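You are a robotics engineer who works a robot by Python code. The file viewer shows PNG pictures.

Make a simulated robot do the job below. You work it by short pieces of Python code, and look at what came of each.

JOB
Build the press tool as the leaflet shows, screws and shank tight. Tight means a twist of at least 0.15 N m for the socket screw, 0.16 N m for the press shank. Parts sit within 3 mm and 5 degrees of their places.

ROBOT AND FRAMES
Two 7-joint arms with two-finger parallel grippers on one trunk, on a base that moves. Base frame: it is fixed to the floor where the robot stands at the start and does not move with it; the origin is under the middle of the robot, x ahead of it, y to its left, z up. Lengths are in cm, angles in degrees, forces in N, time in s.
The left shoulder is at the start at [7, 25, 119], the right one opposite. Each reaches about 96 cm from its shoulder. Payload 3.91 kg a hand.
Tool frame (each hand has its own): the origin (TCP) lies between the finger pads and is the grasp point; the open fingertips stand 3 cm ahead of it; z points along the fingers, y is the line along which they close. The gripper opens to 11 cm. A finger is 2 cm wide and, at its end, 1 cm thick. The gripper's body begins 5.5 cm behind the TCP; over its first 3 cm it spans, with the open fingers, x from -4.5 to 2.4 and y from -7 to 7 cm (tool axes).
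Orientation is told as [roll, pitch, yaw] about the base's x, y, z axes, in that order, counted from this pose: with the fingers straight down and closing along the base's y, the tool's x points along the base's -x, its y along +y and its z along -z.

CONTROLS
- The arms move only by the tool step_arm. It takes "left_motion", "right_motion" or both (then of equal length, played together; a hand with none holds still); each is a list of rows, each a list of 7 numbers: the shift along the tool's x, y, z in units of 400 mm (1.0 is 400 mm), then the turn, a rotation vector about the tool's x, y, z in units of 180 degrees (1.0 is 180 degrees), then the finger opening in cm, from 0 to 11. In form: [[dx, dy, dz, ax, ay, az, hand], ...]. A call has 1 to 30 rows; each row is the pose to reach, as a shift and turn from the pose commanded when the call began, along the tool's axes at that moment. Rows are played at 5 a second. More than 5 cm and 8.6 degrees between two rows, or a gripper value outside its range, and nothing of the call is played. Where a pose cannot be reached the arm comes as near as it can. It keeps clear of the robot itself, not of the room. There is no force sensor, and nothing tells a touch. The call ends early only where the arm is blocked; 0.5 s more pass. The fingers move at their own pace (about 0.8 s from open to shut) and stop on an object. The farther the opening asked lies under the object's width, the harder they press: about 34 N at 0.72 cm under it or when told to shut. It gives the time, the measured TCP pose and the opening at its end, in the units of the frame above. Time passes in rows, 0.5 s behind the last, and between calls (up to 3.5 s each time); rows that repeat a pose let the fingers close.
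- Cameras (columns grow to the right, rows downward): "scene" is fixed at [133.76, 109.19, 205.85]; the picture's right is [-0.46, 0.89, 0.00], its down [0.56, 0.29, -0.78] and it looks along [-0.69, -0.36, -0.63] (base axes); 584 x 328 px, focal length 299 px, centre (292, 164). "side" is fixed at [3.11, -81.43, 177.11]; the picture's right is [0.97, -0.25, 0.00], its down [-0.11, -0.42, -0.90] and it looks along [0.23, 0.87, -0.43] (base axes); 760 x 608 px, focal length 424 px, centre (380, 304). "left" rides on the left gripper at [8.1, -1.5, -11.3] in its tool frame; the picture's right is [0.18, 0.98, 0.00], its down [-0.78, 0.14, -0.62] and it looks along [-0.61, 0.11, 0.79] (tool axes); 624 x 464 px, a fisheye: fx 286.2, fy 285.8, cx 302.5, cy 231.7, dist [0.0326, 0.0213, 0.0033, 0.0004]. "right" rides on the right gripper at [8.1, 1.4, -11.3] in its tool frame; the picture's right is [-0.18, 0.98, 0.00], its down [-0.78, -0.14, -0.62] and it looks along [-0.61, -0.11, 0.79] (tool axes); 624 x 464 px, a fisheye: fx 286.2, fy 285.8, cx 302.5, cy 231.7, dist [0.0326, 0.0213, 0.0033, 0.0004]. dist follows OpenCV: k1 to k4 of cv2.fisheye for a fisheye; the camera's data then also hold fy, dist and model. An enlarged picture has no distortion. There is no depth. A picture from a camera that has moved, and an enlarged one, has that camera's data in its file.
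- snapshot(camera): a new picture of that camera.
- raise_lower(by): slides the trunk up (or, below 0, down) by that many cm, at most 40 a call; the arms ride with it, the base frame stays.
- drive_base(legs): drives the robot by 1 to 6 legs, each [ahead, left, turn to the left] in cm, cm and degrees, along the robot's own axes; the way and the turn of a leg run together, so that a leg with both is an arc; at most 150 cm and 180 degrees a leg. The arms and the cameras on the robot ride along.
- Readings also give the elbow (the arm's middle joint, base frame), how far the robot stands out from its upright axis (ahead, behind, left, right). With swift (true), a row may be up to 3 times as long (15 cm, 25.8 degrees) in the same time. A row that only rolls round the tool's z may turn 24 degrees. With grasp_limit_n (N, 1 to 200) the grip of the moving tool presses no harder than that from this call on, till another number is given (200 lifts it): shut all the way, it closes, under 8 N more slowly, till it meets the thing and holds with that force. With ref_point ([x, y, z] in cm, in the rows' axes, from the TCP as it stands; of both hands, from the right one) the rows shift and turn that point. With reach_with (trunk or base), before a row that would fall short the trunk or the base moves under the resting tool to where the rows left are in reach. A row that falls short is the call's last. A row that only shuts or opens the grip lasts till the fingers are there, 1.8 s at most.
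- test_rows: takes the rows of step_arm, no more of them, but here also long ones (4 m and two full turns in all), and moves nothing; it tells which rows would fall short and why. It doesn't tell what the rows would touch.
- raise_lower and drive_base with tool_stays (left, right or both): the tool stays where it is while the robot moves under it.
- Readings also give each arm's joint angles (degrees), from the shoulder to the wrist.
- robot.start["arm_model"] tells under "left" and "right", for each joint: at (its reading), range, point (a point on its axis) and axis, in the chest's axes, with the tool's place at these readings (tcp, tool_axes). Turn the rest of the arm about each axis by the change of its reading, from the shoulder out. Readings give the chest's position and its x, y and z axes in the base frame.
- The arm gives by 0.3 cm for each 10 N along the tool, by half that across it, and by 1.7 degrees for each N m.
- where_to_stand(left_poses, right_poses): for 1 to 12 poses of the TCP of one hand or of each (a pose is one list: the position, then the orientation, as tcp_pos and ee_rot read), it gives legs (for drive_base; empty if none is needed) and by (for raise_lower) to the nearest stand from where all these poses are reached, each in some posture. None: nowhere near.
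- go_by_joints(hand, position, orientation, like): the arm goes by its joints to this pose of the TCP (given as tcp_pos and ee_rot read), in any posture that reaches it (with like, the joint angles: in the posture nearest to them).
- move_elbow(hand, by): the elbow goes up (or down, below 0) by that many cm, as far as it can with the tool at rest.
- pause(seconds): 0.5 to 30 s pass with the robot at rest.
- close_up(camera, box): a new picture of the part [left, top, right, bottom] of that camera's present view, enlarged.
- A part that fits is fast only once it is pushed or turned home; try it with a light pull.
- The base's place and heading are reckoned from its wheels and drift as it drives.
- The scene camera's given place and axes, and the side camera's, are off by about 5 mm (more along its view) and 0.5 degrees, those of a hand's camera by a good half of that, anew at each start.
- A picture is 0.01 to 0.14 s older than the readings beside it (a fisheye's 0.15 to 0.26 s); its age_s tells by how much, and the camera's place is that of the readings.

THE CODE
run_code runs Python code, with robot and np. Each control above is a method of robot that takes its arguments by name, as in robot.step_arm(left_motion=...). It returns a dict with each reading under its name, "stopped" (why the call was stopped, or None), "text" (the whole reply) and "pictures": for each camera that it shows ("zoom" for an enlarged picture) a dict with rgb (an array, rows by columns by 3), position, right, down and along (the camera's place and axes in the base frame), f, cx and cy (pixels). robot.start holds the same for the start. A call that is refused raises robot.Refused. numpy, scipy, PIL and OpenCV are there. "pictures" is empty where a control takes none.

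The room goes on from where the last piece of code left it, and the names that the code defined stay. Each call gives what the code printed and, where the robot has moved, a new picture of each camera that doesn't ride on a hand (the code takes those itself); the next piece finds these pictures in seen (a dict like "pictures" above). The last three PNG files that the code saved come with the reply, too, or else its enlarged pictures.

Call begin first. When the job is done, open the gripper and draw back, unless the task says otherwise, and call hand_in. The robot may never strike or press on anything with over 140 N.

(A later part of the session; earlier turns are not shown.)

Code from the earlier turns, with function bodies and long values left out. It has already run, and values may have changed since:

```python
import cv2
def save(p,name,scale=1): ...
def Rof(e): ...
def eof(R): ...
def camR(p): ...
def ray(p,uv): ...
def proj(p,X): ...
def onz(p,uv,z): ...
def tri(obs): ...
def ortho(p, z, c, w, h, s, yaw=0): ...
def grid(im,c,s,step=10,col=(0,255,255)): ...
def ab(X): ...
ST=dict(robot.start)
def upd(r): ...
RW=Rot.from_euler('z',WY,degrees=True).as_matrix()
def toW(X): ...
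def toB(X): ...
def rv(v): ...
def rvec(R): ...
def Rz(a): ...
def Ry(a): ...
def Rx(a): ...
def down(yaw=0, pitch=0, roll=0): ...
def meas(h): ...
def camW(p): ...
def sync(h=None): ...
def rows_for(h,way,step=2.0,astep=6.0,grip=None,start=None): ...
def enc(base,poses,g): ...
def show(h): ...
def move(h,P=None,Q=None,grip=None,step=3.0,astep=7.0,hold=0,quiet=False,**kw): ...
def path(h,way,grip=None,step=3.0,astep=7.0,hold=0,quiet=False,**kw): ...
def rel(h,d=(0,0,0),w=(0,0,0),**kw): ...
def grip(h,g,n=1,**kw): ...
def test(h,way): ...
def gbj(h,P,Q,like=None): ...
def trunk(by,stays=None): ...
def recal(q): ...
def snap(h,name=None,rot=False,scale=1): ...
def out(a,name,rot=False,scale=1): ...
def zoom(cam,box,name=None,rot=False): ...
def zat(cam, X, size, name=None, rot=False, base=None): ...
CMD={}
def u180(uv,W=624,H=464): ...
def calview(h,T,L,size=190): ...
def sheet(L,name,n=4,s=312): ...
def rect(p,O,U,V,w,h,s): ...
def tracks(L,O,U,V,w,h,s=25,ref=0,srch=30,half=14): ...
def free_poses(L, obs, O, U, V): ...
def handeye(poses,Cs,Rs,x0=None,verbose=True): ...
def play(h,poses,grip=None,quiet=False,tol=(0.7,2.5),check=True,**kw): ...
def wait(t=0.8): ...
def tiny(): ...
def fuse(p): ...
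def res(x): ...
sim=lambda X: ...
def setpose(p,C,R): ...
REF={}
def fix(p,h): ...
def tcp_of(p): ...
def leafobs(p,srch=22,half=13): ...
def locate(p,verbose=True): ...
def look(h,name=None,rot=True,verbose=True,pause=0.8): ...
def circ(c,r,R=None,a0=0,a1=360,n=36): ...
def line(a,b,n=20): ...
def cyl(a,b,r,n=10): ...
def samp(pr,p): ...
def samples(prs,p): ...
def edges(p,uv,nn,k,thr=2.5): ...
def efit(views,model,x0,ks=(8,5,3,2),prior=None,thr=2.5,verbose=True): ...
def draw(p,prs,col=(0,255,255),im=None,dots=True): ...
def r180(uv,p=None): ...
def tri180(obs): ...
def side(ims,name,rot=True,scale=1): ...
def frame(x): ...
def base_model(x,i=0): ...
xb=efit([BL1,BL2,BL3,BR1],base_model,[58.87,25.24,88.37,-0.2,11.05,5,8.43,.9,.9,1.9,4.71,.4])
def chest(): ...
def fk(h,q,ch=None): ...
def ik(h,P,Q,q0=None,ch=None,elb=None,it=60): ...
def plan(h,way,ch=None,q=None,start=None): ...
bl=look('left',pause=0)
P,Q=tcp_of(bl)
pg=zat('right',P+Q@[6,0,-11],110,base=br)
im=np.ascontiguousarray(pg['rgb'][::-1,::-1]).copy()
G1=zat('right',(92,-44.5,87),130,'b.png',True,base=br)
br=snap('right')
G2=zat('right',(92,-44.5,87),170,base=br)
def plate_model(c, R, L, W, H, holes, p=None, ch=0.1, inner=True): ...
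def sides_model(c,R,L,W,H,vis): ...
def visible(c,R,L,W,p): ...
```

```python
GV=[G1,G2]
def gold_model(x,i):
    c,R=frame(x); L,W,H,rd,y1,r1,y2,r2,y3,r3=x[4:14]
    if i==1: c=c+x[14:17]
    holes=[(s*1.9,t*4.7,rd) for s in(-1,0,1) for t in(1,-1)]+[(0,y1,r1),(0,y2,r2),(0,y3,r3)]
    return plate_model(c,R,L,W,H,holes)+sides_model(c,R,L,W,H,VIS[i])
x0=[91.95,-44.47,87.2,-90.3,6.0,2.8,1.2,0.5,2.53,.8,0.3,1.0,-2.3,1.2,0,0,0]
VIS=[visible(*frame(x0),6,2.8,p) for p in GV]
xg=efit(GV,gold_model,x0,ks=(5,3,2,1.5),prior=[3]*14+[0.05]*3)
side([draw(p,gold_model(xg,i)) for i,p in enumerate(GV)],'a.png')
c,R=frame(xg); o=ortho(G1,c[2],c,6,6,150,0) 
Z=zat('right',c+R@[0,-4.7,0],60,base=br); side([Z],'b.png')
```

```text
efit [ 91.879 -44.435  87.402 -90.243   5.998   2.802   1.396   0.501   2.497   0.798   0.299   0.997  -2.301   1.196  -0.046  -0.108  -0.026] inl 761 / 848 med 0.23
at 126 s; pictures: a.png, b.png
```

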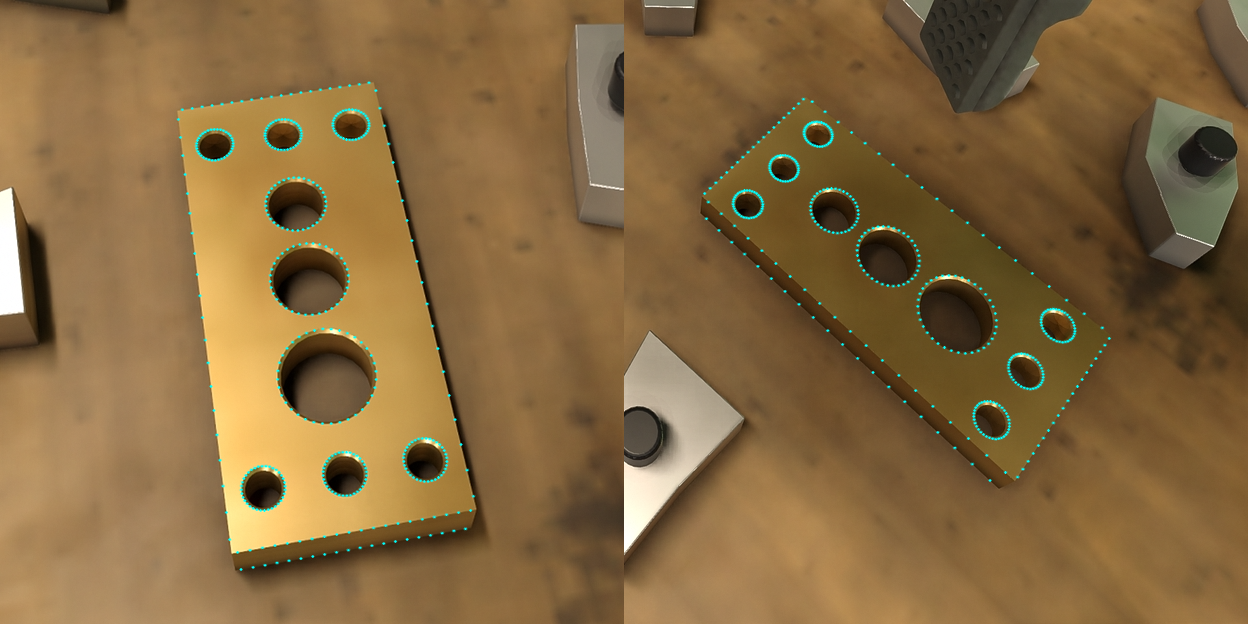

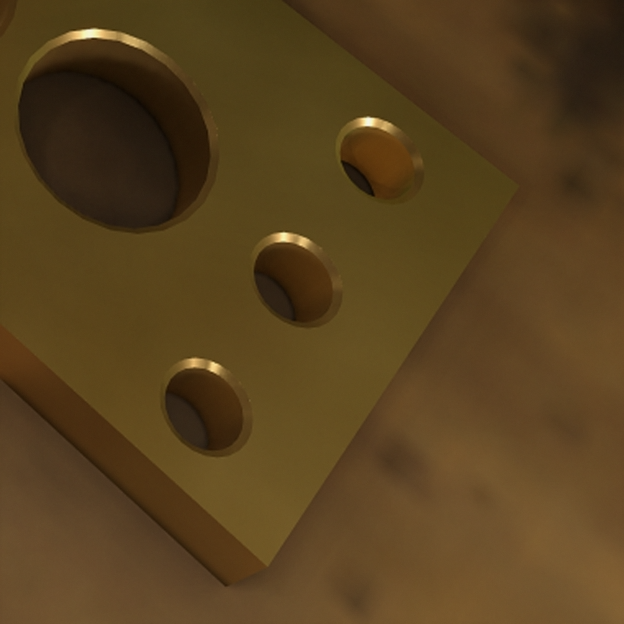

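```python
LIB6=r'''
def toW(X): return (np.array(X,float)-TW)@RW
def toB(X): return np.array(X,float)@RW.T+TW
def camW(p):
    q=dict(p); q['position']=toW(p['position'])
    for k in ('right','down','along'): q[k]=np.array(p[k],float)@RW
    return q
def where():
    x,y,t=ST['robot x, y, heading']; return toW([x,y,0])[:2], t-rvec(RW)[2]
def goto(a,b,hd):
    (a0,b0),h0=where(); d=Rz(-h0)@[a-a0,b-b0,0]; legs=[]
    if np.linalg.norm(d)>1.0: legs.append([float(d[0]),float(d[1]),0])
    if abs(hd-h0)>0.7: legs.append([0,0,float(hd-h0)])
    r=upd(robot.drive_base(legs=legs)); wait(0.8)
    for h in('left','right'): CMD[h]=fuse(snap(h))
    print('base at',*where())
def register(h):
    # shift my bench frame so that the readings agree with the leaflet
    global RW,TW
    b=look(h); P0,Q0=fuse(b); P1,Q1=tcp_of(b)
    dR=Rz(rvec(Q1@Q0.T)[2]); dt=P1-dR@P0; dt[2]=0      # new=dR old+dt
    RW=RW@dR.T; TW=TW-RW@dt
    for k in CMD: CMD[k]=(dR@CMD[k][0]+dt,dR@CMD[k][1])
    REF.clear(); print('registered',(P1-P0).round(2),rvec(dR).round(2))
'''
TW=np.zeros(3); exec(LIB6); open('lib6.py','w').write(LIB6)
HOME=where(); print(HOME)
move('right',(88,-38,115),down(0)); move('right',(66,-25,124),down(0))
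move('left',(62,26,124),down(-60))
goto(*HOME[0],-45)
trunk(-9)
plan('left',[((75,-25,114),down(-135)),((90,-44,104),down(-180)),((92,-44.4,89.2),down(-180))])
```

```text
(array([19.951, -8.306]), np.float64(-0.6000000000000014))
right P [ 87.83 -37.84 114.67] err [-0.17  0.16 -0.33] rerr [ 0.1 -0.3  0.1] grip 11.0 J [ 104   39 -120   81  -76   71 -144] elb [ 58. -57. 145.] t 127.9
right P [ 65.72 -25.12 123.75] err [-0.28 -0.12 -0.25] rerr [ 0.1 -0.1  0. ] grip 11.0 J [ 119   42 -116  124  -76   74 -105] elb [ 54. -59. 153.] t 131.0
left P [ 62.01  25.86 123.96] err [ 0.01 -0.14 -0.04] rerr [ 0.2 -0.1  0.2] grip 11.01 J [ 82  75 -74 130  94 -98  -4] elb [ 39.  55. 138.] t 133.5
base at [19.503 -7.953] -44.2
left P [ 73.77 -12.84 115.03] err [-0.06  0.23  0.07] rerr [ 0.  -0.   0.1] grip 11.01 J [ 83  75 -75 130  94 -98  -4] elb [ 78.  24. 129.] t 138.2
right P [ 41.08 -52.16 114.79] err [-0.08  0.11  0.1 ] rerr [ 0. -0. -0.] grip 11.0 J [ 119   42 -117  124  -76   73 -105] elb [  9. -68. 144.] t 138.2
 plan left [ 75 -25 114] J [ 83  56 -77 116  90 -98 -31] res 0.00 margin 17 elb [ 82.  11. 128.] wrist [ 75. -25. 133.]
 plan left [ 90 -44 104] J [  81   27  -83   60   81  -88 -104] res 0.00 margin 18 elb [ 79.  -9. 124.] wrist [ 90. -44. 123.]
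 plan left [ 92.  -44.4  89.2] J [  71   19  -85   41   79  -76 -113] res 0.00 margin 31 elb [ 76. -12. 118.] wrist [ 92. -44. 108.]
at 138 s; pictures: scene, side
```

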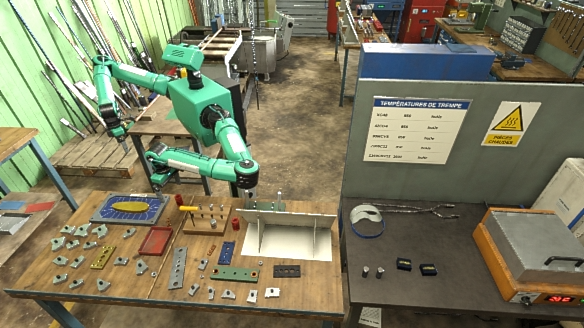

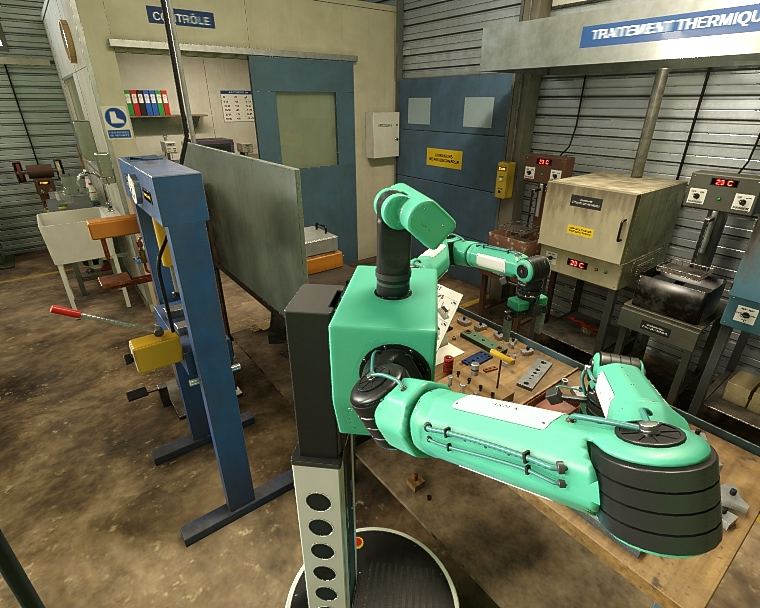

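```python
PL={'gold':dict(L=6,W=2.8,H=1.4,holes=[(s*1.9,t*4.7,.5) for s in(-1,0,1) for t in(1,-1)]+[(0,2.5,.8),(0,.3,1.0),(0,-2.3,1.2)])}
LIB7=r'''
def pmodel(name,c,R,p,vis=None):
    d=PL[name]; return plate_model(c,R,d['L'],d['W'],d['H'],d['holes'])+sides_model(c,R,d['L'],d['W'],d['H'],visible(c,R,d['L'],d['W'],p) if vis is None else vis)
def pfit(name,views,c,R,ks=(12,8,5,3,2,1.5),free='flat',img=None,verbose=True):
    d=PL[name]; c=np.array(c,float); vs=[visible(c,R,d['L'],d['W'],p) for p in views]
    if free=='flat': get=lambda x:(c+x[:3],Rz(x[3])@R); n=4
    elif free=='xy': get=lambda x:(c+[x[0],x[1],0],Rz(x[2])@R); n=3
    else: get=lambda x:(c+x[:3],rv(x[3:6])@R); n=6
    x=efit(views,lambda x,i:pmodel(name,*get(x),views[i],vs[i]),np.zeros(n),ks=ks,prior=[1]*min(n,3)+[3]*(n-3),verbose=verbose)
    c2,R2=get(x)
    if img: side([draw(p,pmodel(name,c2,R2,p,v)) for p,v in zip(views,vs)],img)
    if verbose: print(' ',name,c2.round(3),rvec(R2).round(2))
    return c2,R2
'''
exec(LIB7); open('lib7.py','w').write(LIB7)
path('left',[((75,-25,114),down(-135)),((90,-44,102),down(-180))]); wait()
b=snap('left'); z=zat('left',(92,-44.5,87),200,base=b)
c,R=pfit('gold',[z],(91.87,-44.47,87.4),Rz(-90.24),ks=(25,16,10,6,3,2,1.5),img='a.png')
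```

```text
left P [ 89.96 -44.24 102.09] err [-0.04 -0.24  0.09] rerr [ 0.   0.  -0.2] grip 11.01 J [  79   28  -82   61   80  -87 -103] elb [ 79.  -8. 123.] t 142.3
 efit [0.124 0.262 0.073 0.272] inl 321 / 404 med 0.25
  gold [ 91.994 -44.208  87.473] [  0.     0.   -89.97]
at 143 s; pictures: scene, side, a.png
```

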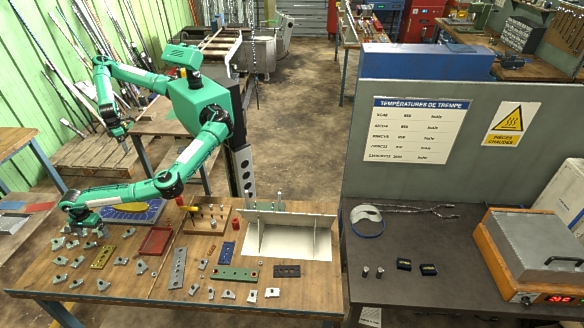

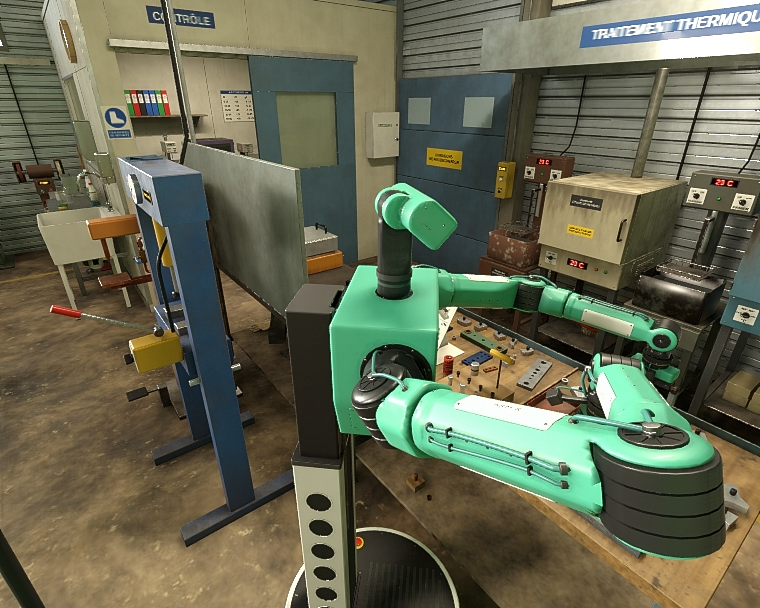

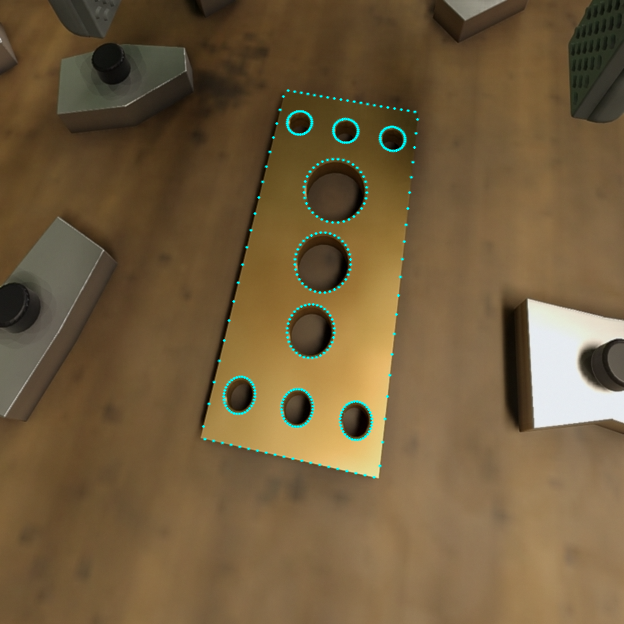

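```python
def nudge(h,P,Q,**kw):
    # correct the aim by what the fused readings tell
    P0,Q0=tcp_of(snap(h)); move(h,CMD[h][0]+(np.array(P)-P0),Q@Q0.T@CMD[h][1],**kw)
Qg=down(-180); Pg=np.array([c[0]+0.1,c[1],89.27])
move('left',Pg+[0,0,6],Qg,grip=7.8); wait(); nudge('left',Pg+[0,0,2],Qg,step=1.5); wait()
b=snap('left'); z=zat('left',c,260,base=b)
c,R=pfit('gold',[z],c,R,ks=(8,5,3,2,1.5),img='a.png')
P,Q=tcp_of(b); print(P,rvec(Q@Qg.T), Q.T@(c-P))
zf=zat('left',P+Q@[0,-3.9,2.5],70,base=b)
side([draw(zf,[line(P+Q@[-1,-3.9,3],P+Q@[1,-3.9,3]),line(P+Q@[1,-3.9,3],P+Q@[1,-3.9,0]),line(P+Q@[-1,-3.9,3],P+Q@[-1,-3.9,0])])],'b.png')
```

```text
left P [ 91.89 -44.36  95.36] err [-0.2  -0.15  0.09] rerr [ 0.   0.  -0.2] grip 7.81 J [  75   24  -84   52   79  -81 -108] elb [ 78. -10. 121.] t 144.3
left P [ 92.33 -44.23  91.29] err [ 0.02 -0.22  0.09] rerr [-0.  -0.  -0.3] grip 7.81 J [  72   22  -83   47   78  -78 -111] elb [ 77. -11. 119.] t 146.7
 efit [ 0.05   0.013  0.009 -0.027] inl 366 / 424 med 0.25
  gold [ 92.045 -44.195  87.482] [  0.     0.   -89.99]
[ 92.295 -44.123  91.297] [ 0.013 -0.022 -0.108] [-0.251  0.073  3.815]
at 148 s; pictures: scene, side, a.png, b.png
```

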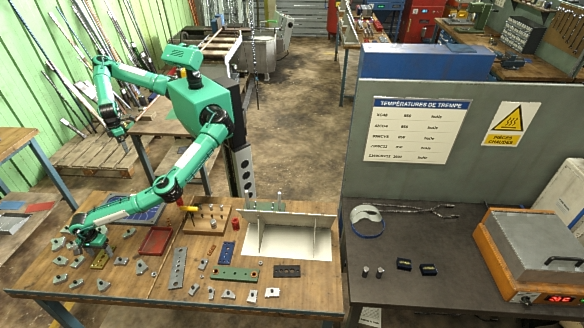

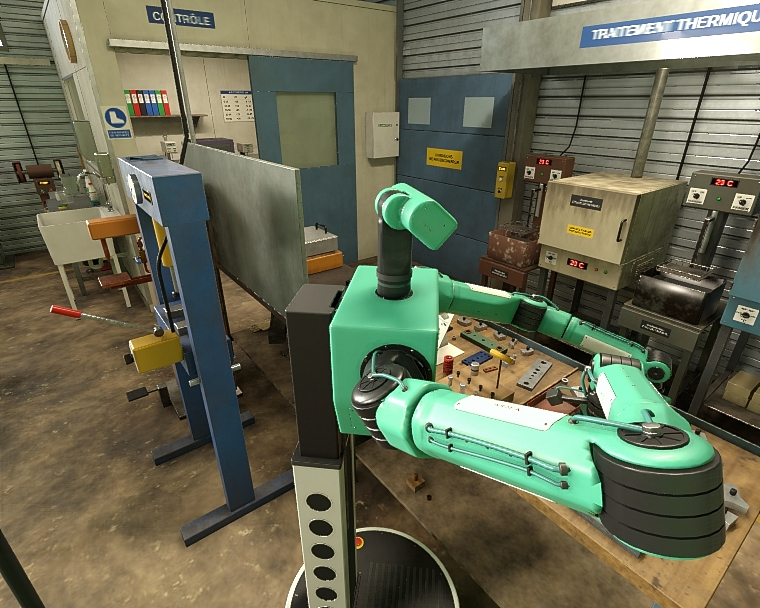

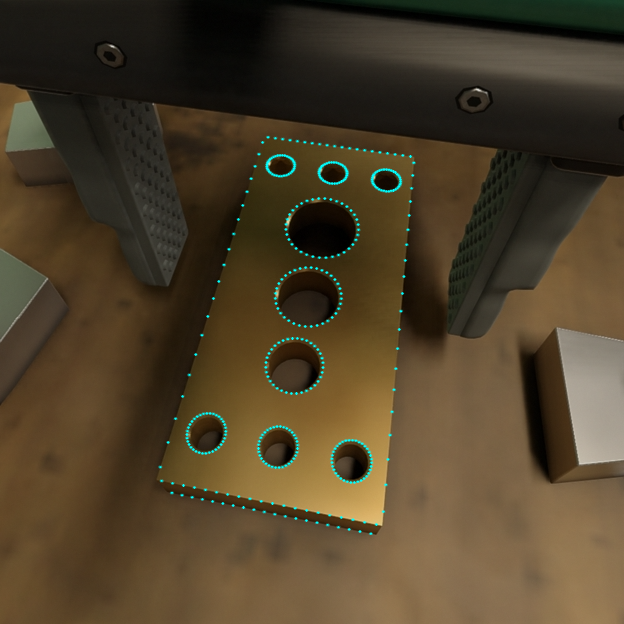

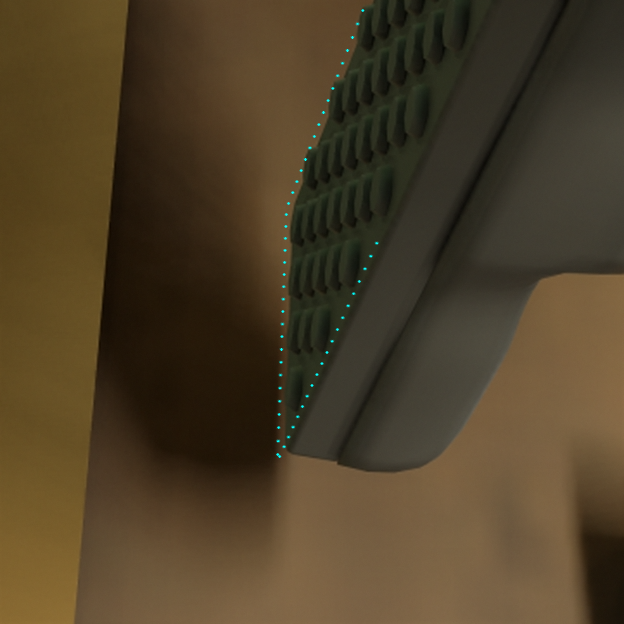

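```python
rel('left',(-0.13,-0.07,-2.0),step=0.7); wait(0.5)
grip('left',0); wait(0.5); show('left')
rel('left',(0,0,3),step=0.8); wait()
b=snap('left'); P,Q=tcp_of(b); z=zat('left',P+Q@[1,0,2],300,base=b)
c,R=pfit('gold',[z],P+Q@[-0.12,0,1.8],R,free='all',img='a.png')
HELD=(Q.T@(c-P),Q.T@R); print(HELD[0],rvec(Qg@HELD[1]))
```

```text
left P [ 92.19 -44.11  89.35] err [ 0.02 -0.03  0.15] rerr [-0.  -0.  -0.4] grip 7.81 J [  70   21  -83   45   77  -76 -112] elb [ 77. -11. 118.] t 148.6
left P [ 92.15 -44.14  89.3 ] err [-0.03 -0.06  0.1 ] rerr [-0.  -0.  -0.2] grip 5.55 J [  70   21  -83   45   77  -76 -112] elb [ 77. -11. 118.] t 150.1
left P [ 92.32 -44.26  89.09] err [ 0.14 -0.18 -0.11] rerr [-0.  -0.  -0.1] grip 5.55 J [  70   21  -83   45   77  -77 -112] elb [ 77. -11. 118.] t 150.6
left P [ 92.32 -44.11  92.23] err [ 0.15 -0.03  0.03] rerr [-0.   0.1 -0.1] grip 5.55 J [  73   23  -84   48   78  -79 -110] elb [ 78. -11. 119.] t 151.9
 efit [-0.082 -0.034  0.034  0.045  0.063 -0.149] inl 311 / 424 med 0.25
  gold [ 92.065 -44.148  90.471] [ -0.01   0.09 -90.14]
[-0.202  0.034  1.766] [ -0.032  -0.027 -90.252]
at 153 s; pictures: scene, side, a.png
```

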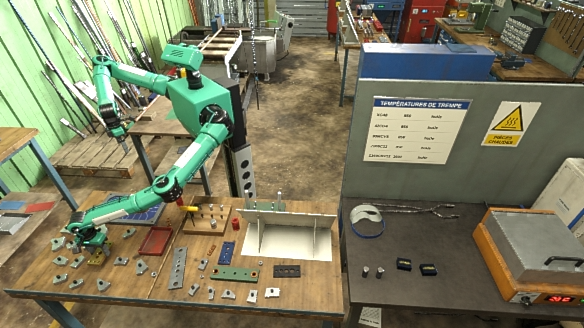

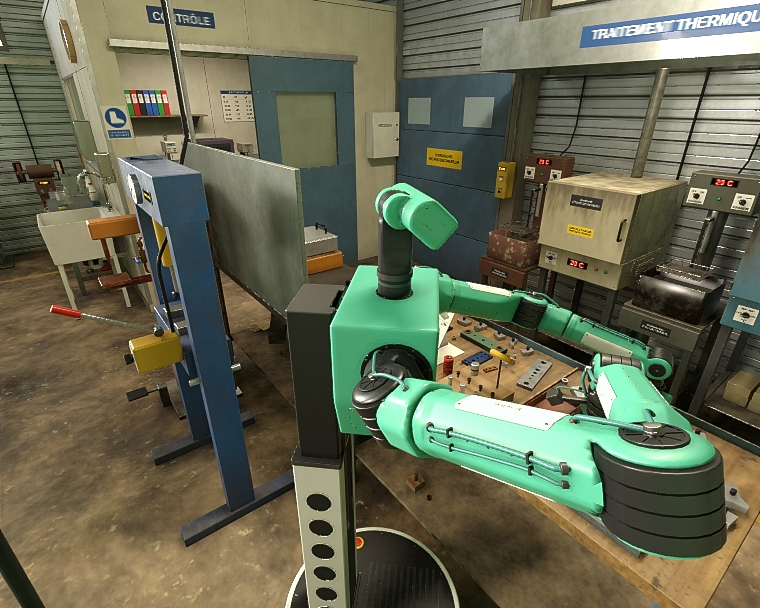

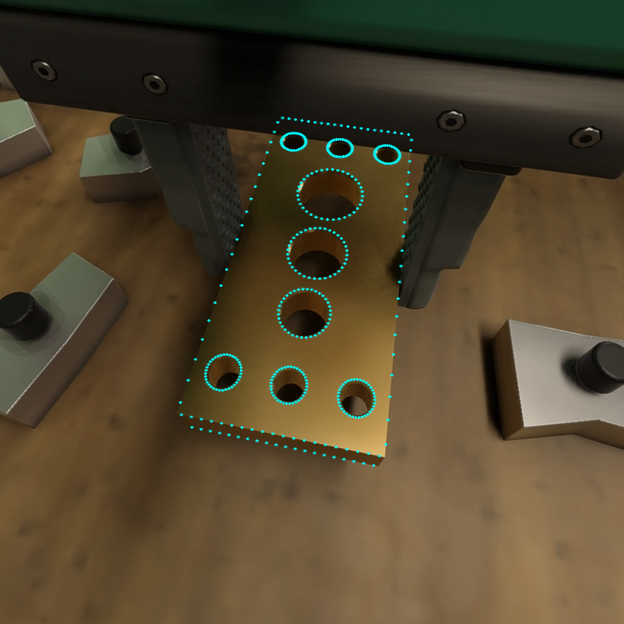

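```python
move('left',(90,-42,108),Qg,step=2.5,quiet=True); move('left',(74,-13,115),down(-135),step=2.5,astep=5)
trunk(9); goto(*where()[0],-0.6)
show('left')
move('left',(59,25.3,112),down(-90),step=2,astep=5)
register('left'); print(where())
plan('right',[((56,-4,116),down(45,-25)),((52,6,106),down(45,-30))])
```

```text
left P [ 73.93 -12.95 115.19] err [-0.07  0.05  0.19] rerr [-0.1  0.1 -0.2] grip 5.55 J [ 80  75 -72 131  93 -98 -36] elb [ 78.  24. 129.] t 158.4
left P [ 73.97 -12.89 124.08] err [-0.03  0.11  0.08] rerr [-0.1  0.2 -0.3] grip 5.55 J [ 80  75 -72 131  93 -98 -36] elb [ 78.  24. 138.] t 160.1
right P [ 41.21 -52.25 123.66] err [ 0.06  0.02 -0.03] rerr [ 0.  -0.   0.1] grip 11.0 J [ 118   42 -117  124  -77   73 -105] elb [  9. -68. 153.] t 160.1
base at [19.86  -8.007] -0.8999999999999986
left P [ 62.27  25.43 124.14] err [-0.06 -0.07  0.02] rerr [-0.  0.  0.] grip 5.55 J [ 80  75 -72 131  93 -98 -36] elb [ 40.  55. 138.] t 163.4
left P [ 59.03  25.4  112.15] err [0.03 0.1  0.15] rerr [-0.2  0.2 -0.4] grip 5.55 J [ 66  78 -80 134  77 -84 -33] elb [ 37.  56. 136.] t 165.3
 located left 264 marks, px 0.03 shift [-0.14 -0.03 -0.14  0.02  0.07  0.05]
registered [-0.12 -0.02 -0.14] [0.   0.   0.01]
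(array([19.743, -8.033]), np.float64(-0.8943979702763158))
 plan right [ 56  -4 116] J [ 107   11 -115  133 -121   59  -92] res 0.00 margin 10 elb [ 64. -39. 150.] wrist [ 50. -10. 133.]
 plan right [ 52   6 106] J [  91   -8 -120  121 -139   66  -79] res 0.00 margin 14 elb [ 66. -27. 139.] wrist [ 45.  -1. 122.]
at 166 s; pictures: scene, side, 297_zoom.png
```

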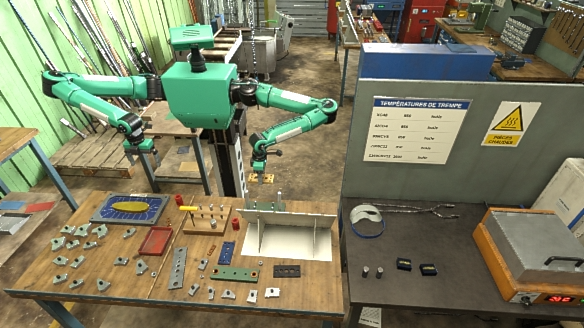

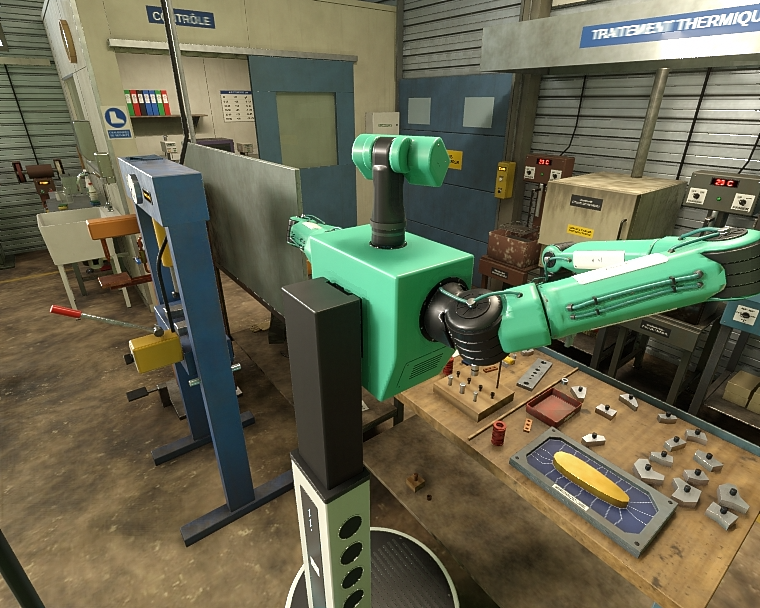

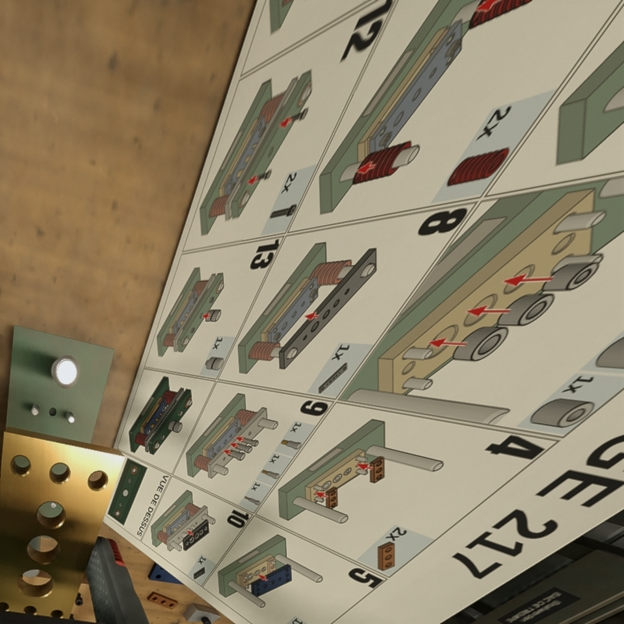

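```python
BC=np.array([58.874,25.262,88.39]); BR=Rz(-0.14)
def Bw(x,y,z): return BC+BR@np.array([x,y,z],float)
def tcp_for(c,R,held): 
    Q=R@held[1].T; return np.array(c)-Q@held[0],Q
def servo(h,P,Q,n=3,tol=0.025,atol=0.12,step=0.7,verbose=True):
    for i in range(n+1):
        b=look(h,verbose=False); P0,Q0=tcp_of(b); e=np.array(P)-P0; w=rvec(Q@Q0.T)
        if verbose: print('  servo err',e.round(3),w.round(2))
        if (abs(e).max()<tol and abs(w).max()<atol) or i==n: break
        move(h,CMD[h][0]+e,rv(w)@CMD[h][1],step=step,quiet=True)
    return b
OBS=((50,8,102),down(48,-38))
path('right',[((56,-4,116),down(45,-25)),OBS],step=2.5)
P,Q=tcp_for(Bw(0,0,3.1+1.4+0.8),BR,HELD); print(P,rvec(Q@down(-90).T))
move('left',P+[0,0,9],Q,step=2); servo('left',P+[0,0,9],Q,n=1)
rel('left',(0,0,-9),step=1.5); bl=servo('left',P,Q)
br=look('right','b.png',pause=0)
z=zat('left',Bw(0,1,4),300,base=bl); zr=zat('right',Bw(0,0,4),170,base=br)
c,R=pfit('gold',[z,zr],Bw(0,0,5.3),BR,free='all',ks=(5,3,2,1.5),img='a.png')
```

```text
right P [ 49.97   7.95 101.85] err [-0.03 -0.05 -0.15] rerr [-0.2  0.1  0.2] grip 11.0 J [  82  -10 -125  119 -156   70  -76] elb [ 65. -25. 133.] t 170.2
[58.841 25.464 95.456] [0.003 0.038 0.112]
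left P [ 58.73  25.63 104.61] err [-0.11  0.17  0.15] rerr [-0.   0.3 -0. ] grip 5.55 J [ 58  75 -84 130  67 -76 -32] elb [ 38.  55. 133.] t 171.4
  servo err [ 0.024 -0.057 -0.072] [ 0.08 -0.08 -0.11]
  servo err [-0.061 -0.027  0.04 ] [ 0.09 -0.08 -0.1 ]
left P [58.81 25.51 95.32] err [-0.05  0.1  -0.06] rerr [-0.3  0.2  0.1] grip 5.55 J [ 53  70 -91 122  58 -67 -30] elb [ 40.  54. 130.] t 175.2
  servo err [-0.106 -0.001  0.201] [ 0.09 -0.12 -0.08]
  servo err [ 0.038 -0.008 -0.082] [-0.18  0.13  0.24]
  servo err [ 0.017 -0.01   0.015] [-0.18  0.12  0.24]
  servo err [-0.011 -0.014  0.015] [-0.12  0.05 -0.28]
 located right 110 marks, px 0.02 shift [ 0.15  0.1  -0.01 -0.02 -0.01  0.04]
 efit [ 0.015  0.    -0.058  0.183 -0.133  0.28 ] inl 609 / 868 med 0.25
  gold [58.889 25.262 93.632] [ 0.18 -0.13  0.14]
at 180 s; pictures: scene, side, b.png, a.png
```

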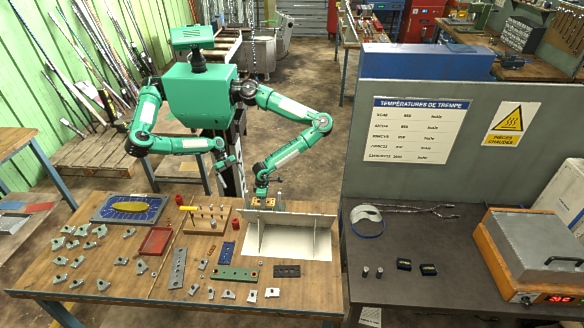

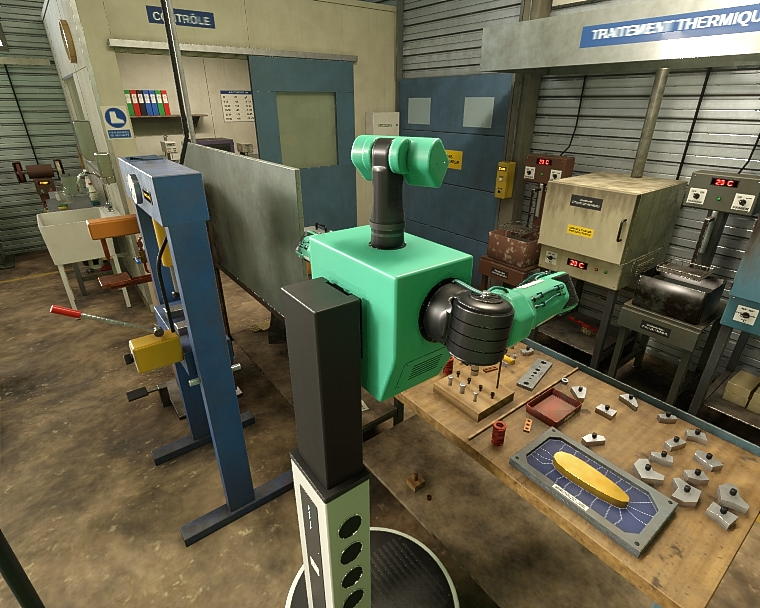

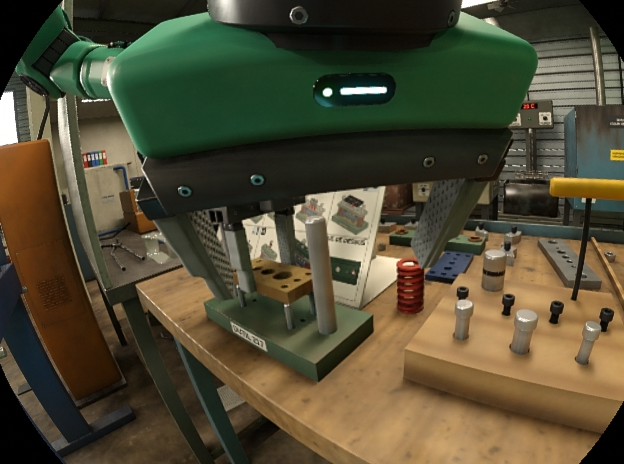

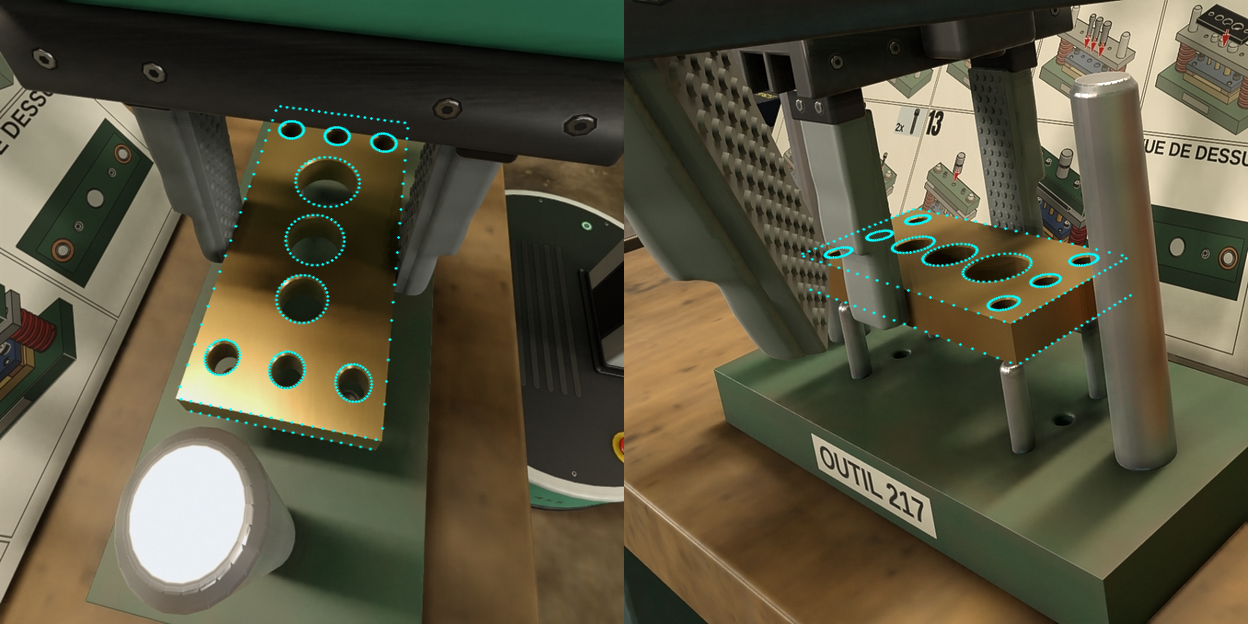

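```python
def sink(h,P,Q,zs,lagmax=0.25,gain=0.7,step=0.3,rot=0.5):
    # P,Q: wanted true TCP pose (x,y kept); zs: list of true TCP heights
    b=look(h,verbose=False,pause=0.5); P0,Q0=tcp_of(b); off=CMD[h][0][2]-P0[2]
    for z in zs:
        e=np.array(P)-P0; e=np.clip(e*gain,-0.06,0.06); w=np.clip(rvec(Q@Q0.T)*rot,-.15,.15)
        t=CMD[h][0]+e; t[2]=z+off
        move(h,t,rv(w)@CMD[h][1],step=step,quiet=True)
        b=look(h,verbose=False,pause=0.5); P0,Q0=tcp_of(b)
        print('  z %.2f lag %.2f xy'%(z,P0[2]-z),(P0-P)[:2].round(3),'rot',rvec(Q0@Q.T).round(2),'grip',ST[h+'_grip_width'])
        if P0[2]-z>lagmax: print('  lagging: stop'); break
    return b
P0,Q0=tcp_of(bl); HELD=(Q0.T@(c-P0),Q0.T@R)
P,Q=tcp_for(Bw(0,0,1.4),BR,HELD); print(P)
bl=sink('left',P,Q,P[2]+np.array([3.35,2.95,2.6,2.0,1.2,0.5,0.05]))
br=look('right',pause=0)
z=zat('left',Bw(0,1,1.4),300,base=bl); zr=zat('right',Bw(0,0,3),150,base=br)
P0,Q0=tcp_of(bl)
c,R=pfit('gold',[z,zr],P0+Q0@HELD[0],Q0@HELD[1],free='all',ks=(5,3,2,1.5),img='a.png')
```

```text
[58.842 25.484 91.599]
  z 94.95 lag 0.11 xy [-0.028 -0.046] rot [-0.21 -0.02  0.25] grip 5.55
  z 94.55 lag 0.03 xy [0.003 0.063] rot [-0.22 -0.02  0.24] grip 5.55
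  z 94.20 lag -0.03 xy [ 0.019 -0.035] rot [0.24 0.13 0.08] grip 5.55
  z 93.60 lag -0.05 xy [ 0.019 -0.026] rot [ 0.1   0.01 -0.05] grip 5.55
  z 92.80 lag -0.03 xy [0.016 0.027] rot [ 0.06  0.02 -0.05] grip 5.55
  z 92.10 lag -0.02 xy [0.009 0.01 ] rot [ 0.1  -0.16 -0.05] grip 5.55
  z 91.65 lag 0.00 xy [0.005 0.009] rot [ 0.09 -0.12 -0.06] grip 5.55
 located right 92 marks, px 0.02 shift [ 0.16  0.09 -0.01 -0.02 -0.    0.04]
 efit [-0.001 -0.005 -0.001  0.001 -0.061  0.009] inl 565 / 868 med 0.26
  gold [58.882 25.269 89.841] [ 0.09 -0.18 -0.19]
at 190 s; pictures: scene, side, a.png
```

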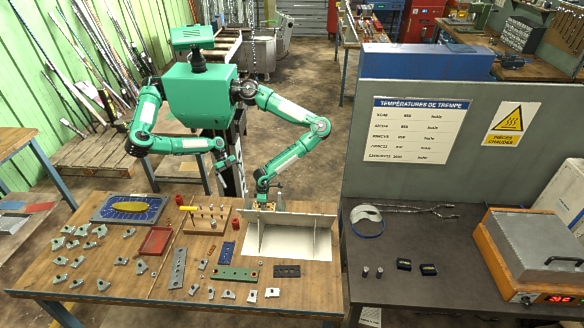

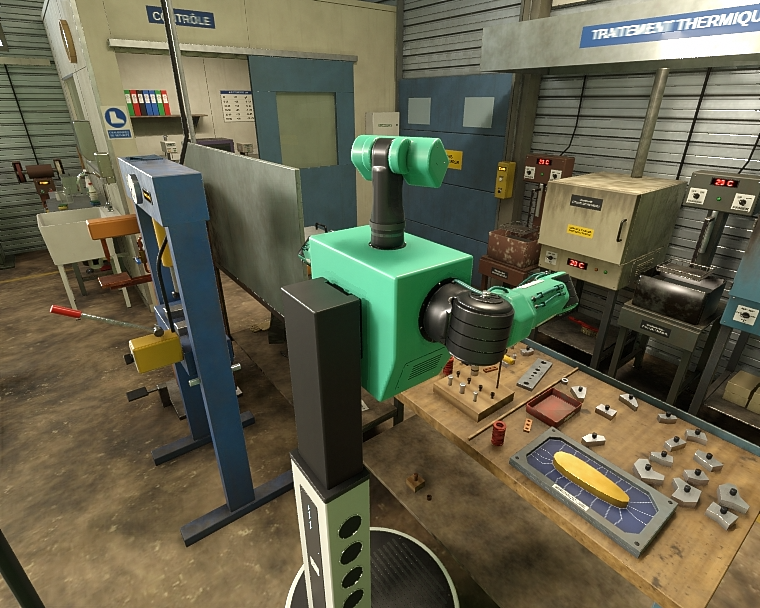

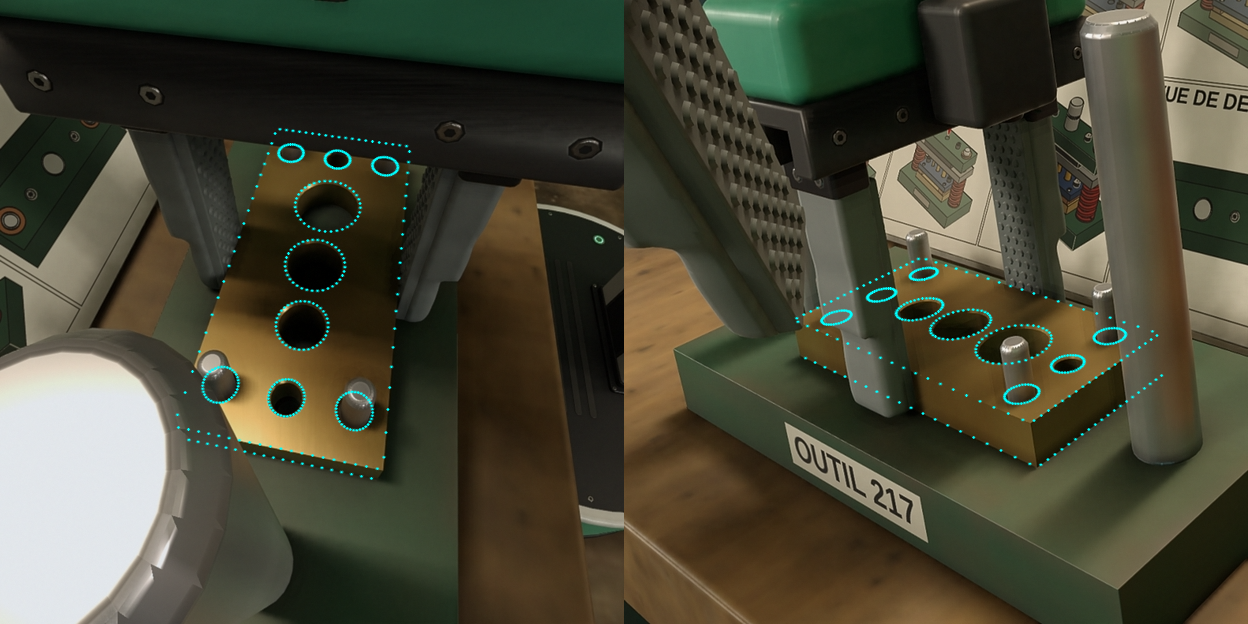

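```python
rel('left',(0,0,-0.2),step=0.2); bl=look('left'); print(tcp_of(bl)[0])
grip('left',7.5); rel('left',(0,0,13),step=2); bl=look('left')
z=zat('left',Bw(0,0,1.4),200,base=bl); br=look('right',pause=0); zr=zat('right',Bw(0,0,3),150,base=br)
c,R=pfit('gold',[z,zr],Bw(0,0,1.4),BR,free='all',ks=(5,3,2,1.5),img='a.png')
GOLD=(c,R)
xb2=efit([z,zr],lambda x,i:base_model(np.r_[x,xb[4:]]),xb[:4])
```

```text
left P [58.79 25.53 91.78] err [0.01 0.13 0.26] rerr [ 0.3 -0.1  0.1] grip 5.55 J [ 50  68 -92 118  55 -64 -30] elb [ 41.  53. 128.] t 190.8
 located left 49 marks, px 0.04 shift [ 0.07 -0.07 -0.2  -0.04  0.09 -0.02]
[58.847 25.474 91.632]
left P [58.78 25.51 91.52] err [ 0.    0.11 -0.  ] rerr [ 0.4 -0.1 -0.1] grip 7.48 J [ 49  68 -92 118  55 -64 -30] elb [ 41.  53. 129.] t 192.2
left P [ 58.95  25.36 104.34] err [ 0.18 -0.04 -0.18] rerr [ 0.4 -0.1 -0.1] grip 7.48 J [ 59  75 -86 130  67 -76 -32] elb [ 38.  54. 134.] t 194.2
 located left 248 marks, px 0.04 shift [ 0.08  0.06 -0.06 -0.05  0.14 -0.05]
 located right 188 marks, px 0.02 shift [ 0.14  0.1  -0.01 -0.02 -0.03  0.05]
 efit [ 0.02  -0.016  0.044  0.074 -0.148 -0.099] inl 683 / 868 med 0.29
  gold [58.894 25.246 89.834] [ 0.07 -0.15 -0.24]
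 efit [58.863 25.267 88.399 -0.164] inl 328 / 480 med 0.28
at 195 s; pictures: scene, side, a.png
```

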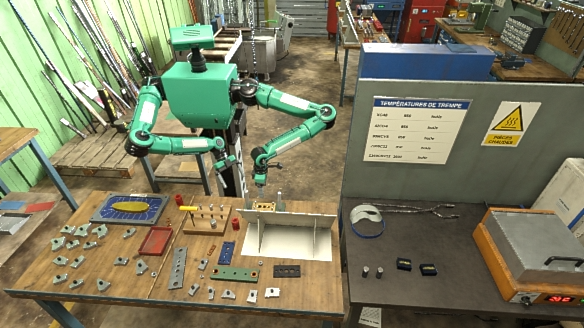

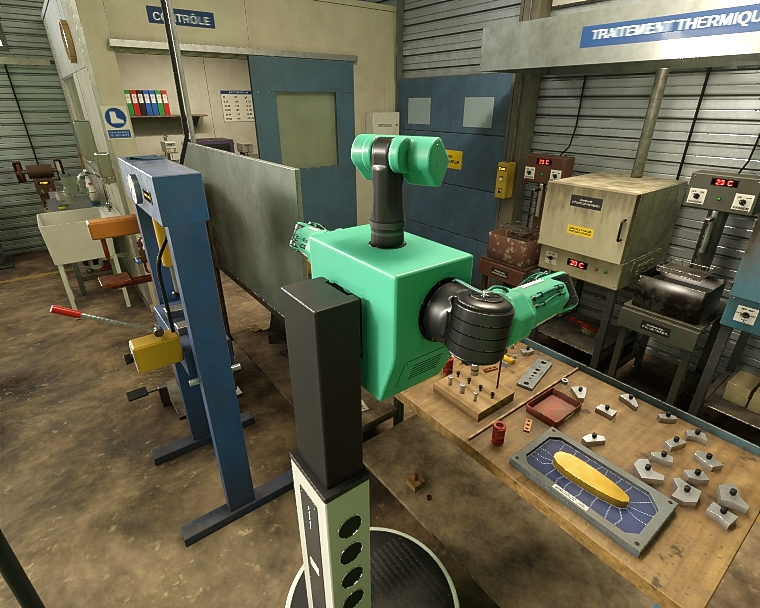

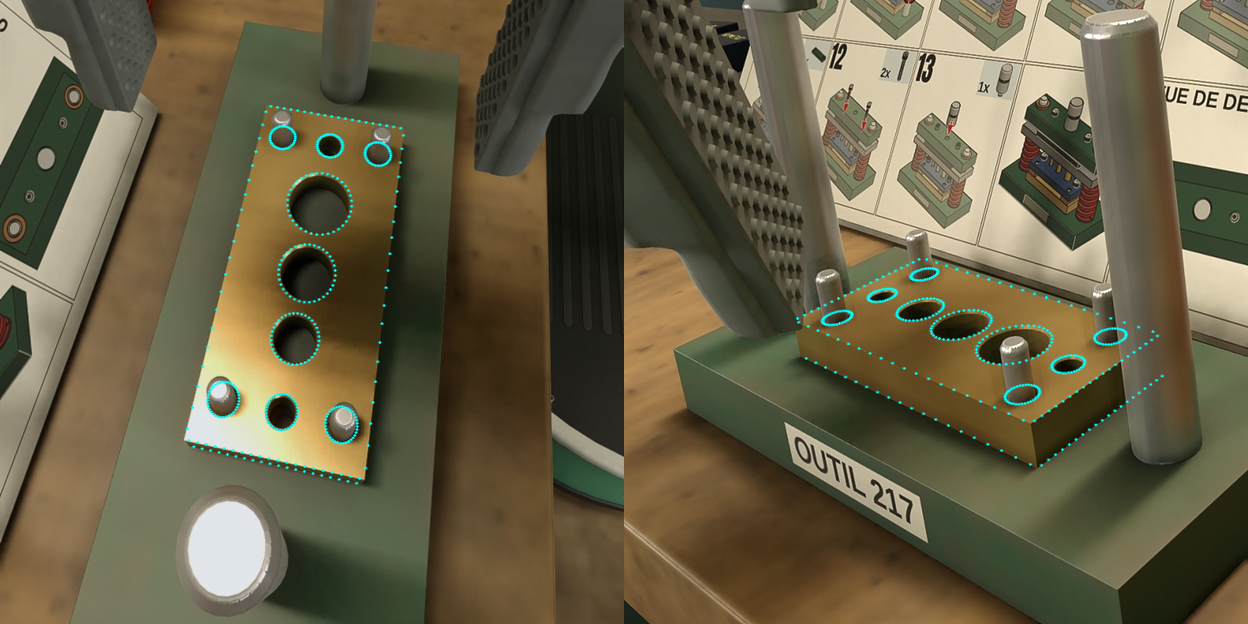

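```python
LIB8=r'''
def turn(hd):
    goto(*where()[0],hd)
'''
exec(LIB8)
move('left',(60,22,122),down(-90))
turn(-31); show('left'); show('right')
plan('left',[((80,-12,112),down(-20)),((94,-16,100),down(0)),((98.5,-17.3,89.3),down(0)),((94,4,100),down(0)),((98.3,4,89.3),down(0))])
path('left',[((80,-12,114),down(-20)),((93,-15,102),down(0))]); wait()
b=snap('left','a.png',True); z1=zat('left',(98.5,-17.3,86.7),60,base=b); z2=zat('left',(94.3,-8,87),260,base=b); side([z1,z2],'b.png')
```

```text
left P [ 59.93  22.08 122.05] err [-0.07  0.08  0.05] rerr [ 0.1  0.1 -0.1] grip 7.48 J [ 80  72 -75 136  92 -96 -26] elb [ 42.  54. 137.] t 196.7
base at [19.636 -8.259] -30.694397970276317
left P [ 69.65  -1.85 122.03] err [ 0.    0.03 -0.  ] rerr [-0.  0.  0.] grip 7.48 J [ 80  72 -75 136  92 -96 -26] elb [ 69.  35. 137.] t 199.4
right P [ 53.99  -9.19 102.01] err [ 0.05  0.02 -0.03] rerr [0.1 0.  0. ] grip 11.0 J [  82  -10 -124  120 -155   71  -76] elb [ 50. -46. 133.] t 199.4
 plan left [ 80 -12 112] J [ 72  55 -79 110  79 -90  65] res 0.00 margin 12 elb [ 75.  25. 132.] wrist [ 80. -12. 131.]
 plan left [ 94 -16 100] J [ 66  40 -81  73  75 -79  64] res 0.00 margin 28 elb [ 76.  16. 127.] wrist [ 94. -16. 119.]
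 plan left [ 98.5 -17.3  89.3] J [ 61  27 -81  45  75 -69  49] res 0.00 margin 41 elb [ 75.   8. 122.] wrist [ 98. -17. 108.]
 plan left [ 94   4 100] J [ 61  64 -79  86  78 -73  53] res 0.00 margin 42 elb [ 71.  31. 130.] wrist [ 94.   4. 119.]
 plan left [98.3  4.  89.3] J [ 55  53 -81  64  79 -64  43] res 0.01 margin 46 elb [ 73.  25. 125.] wrist [ 98.   4. 108.]
left P [ 93.05 -15.37 101.87] err [ 0.05 -0.37 -0.13] rerr [-0.2  0.  -0.1] grip 7.48 J [ 67  43 -80  79  75 -81  66] elb [ 76.  17. 128.] t 204.8
at 206 s; pictures: scene, side, a.png, b.png
```

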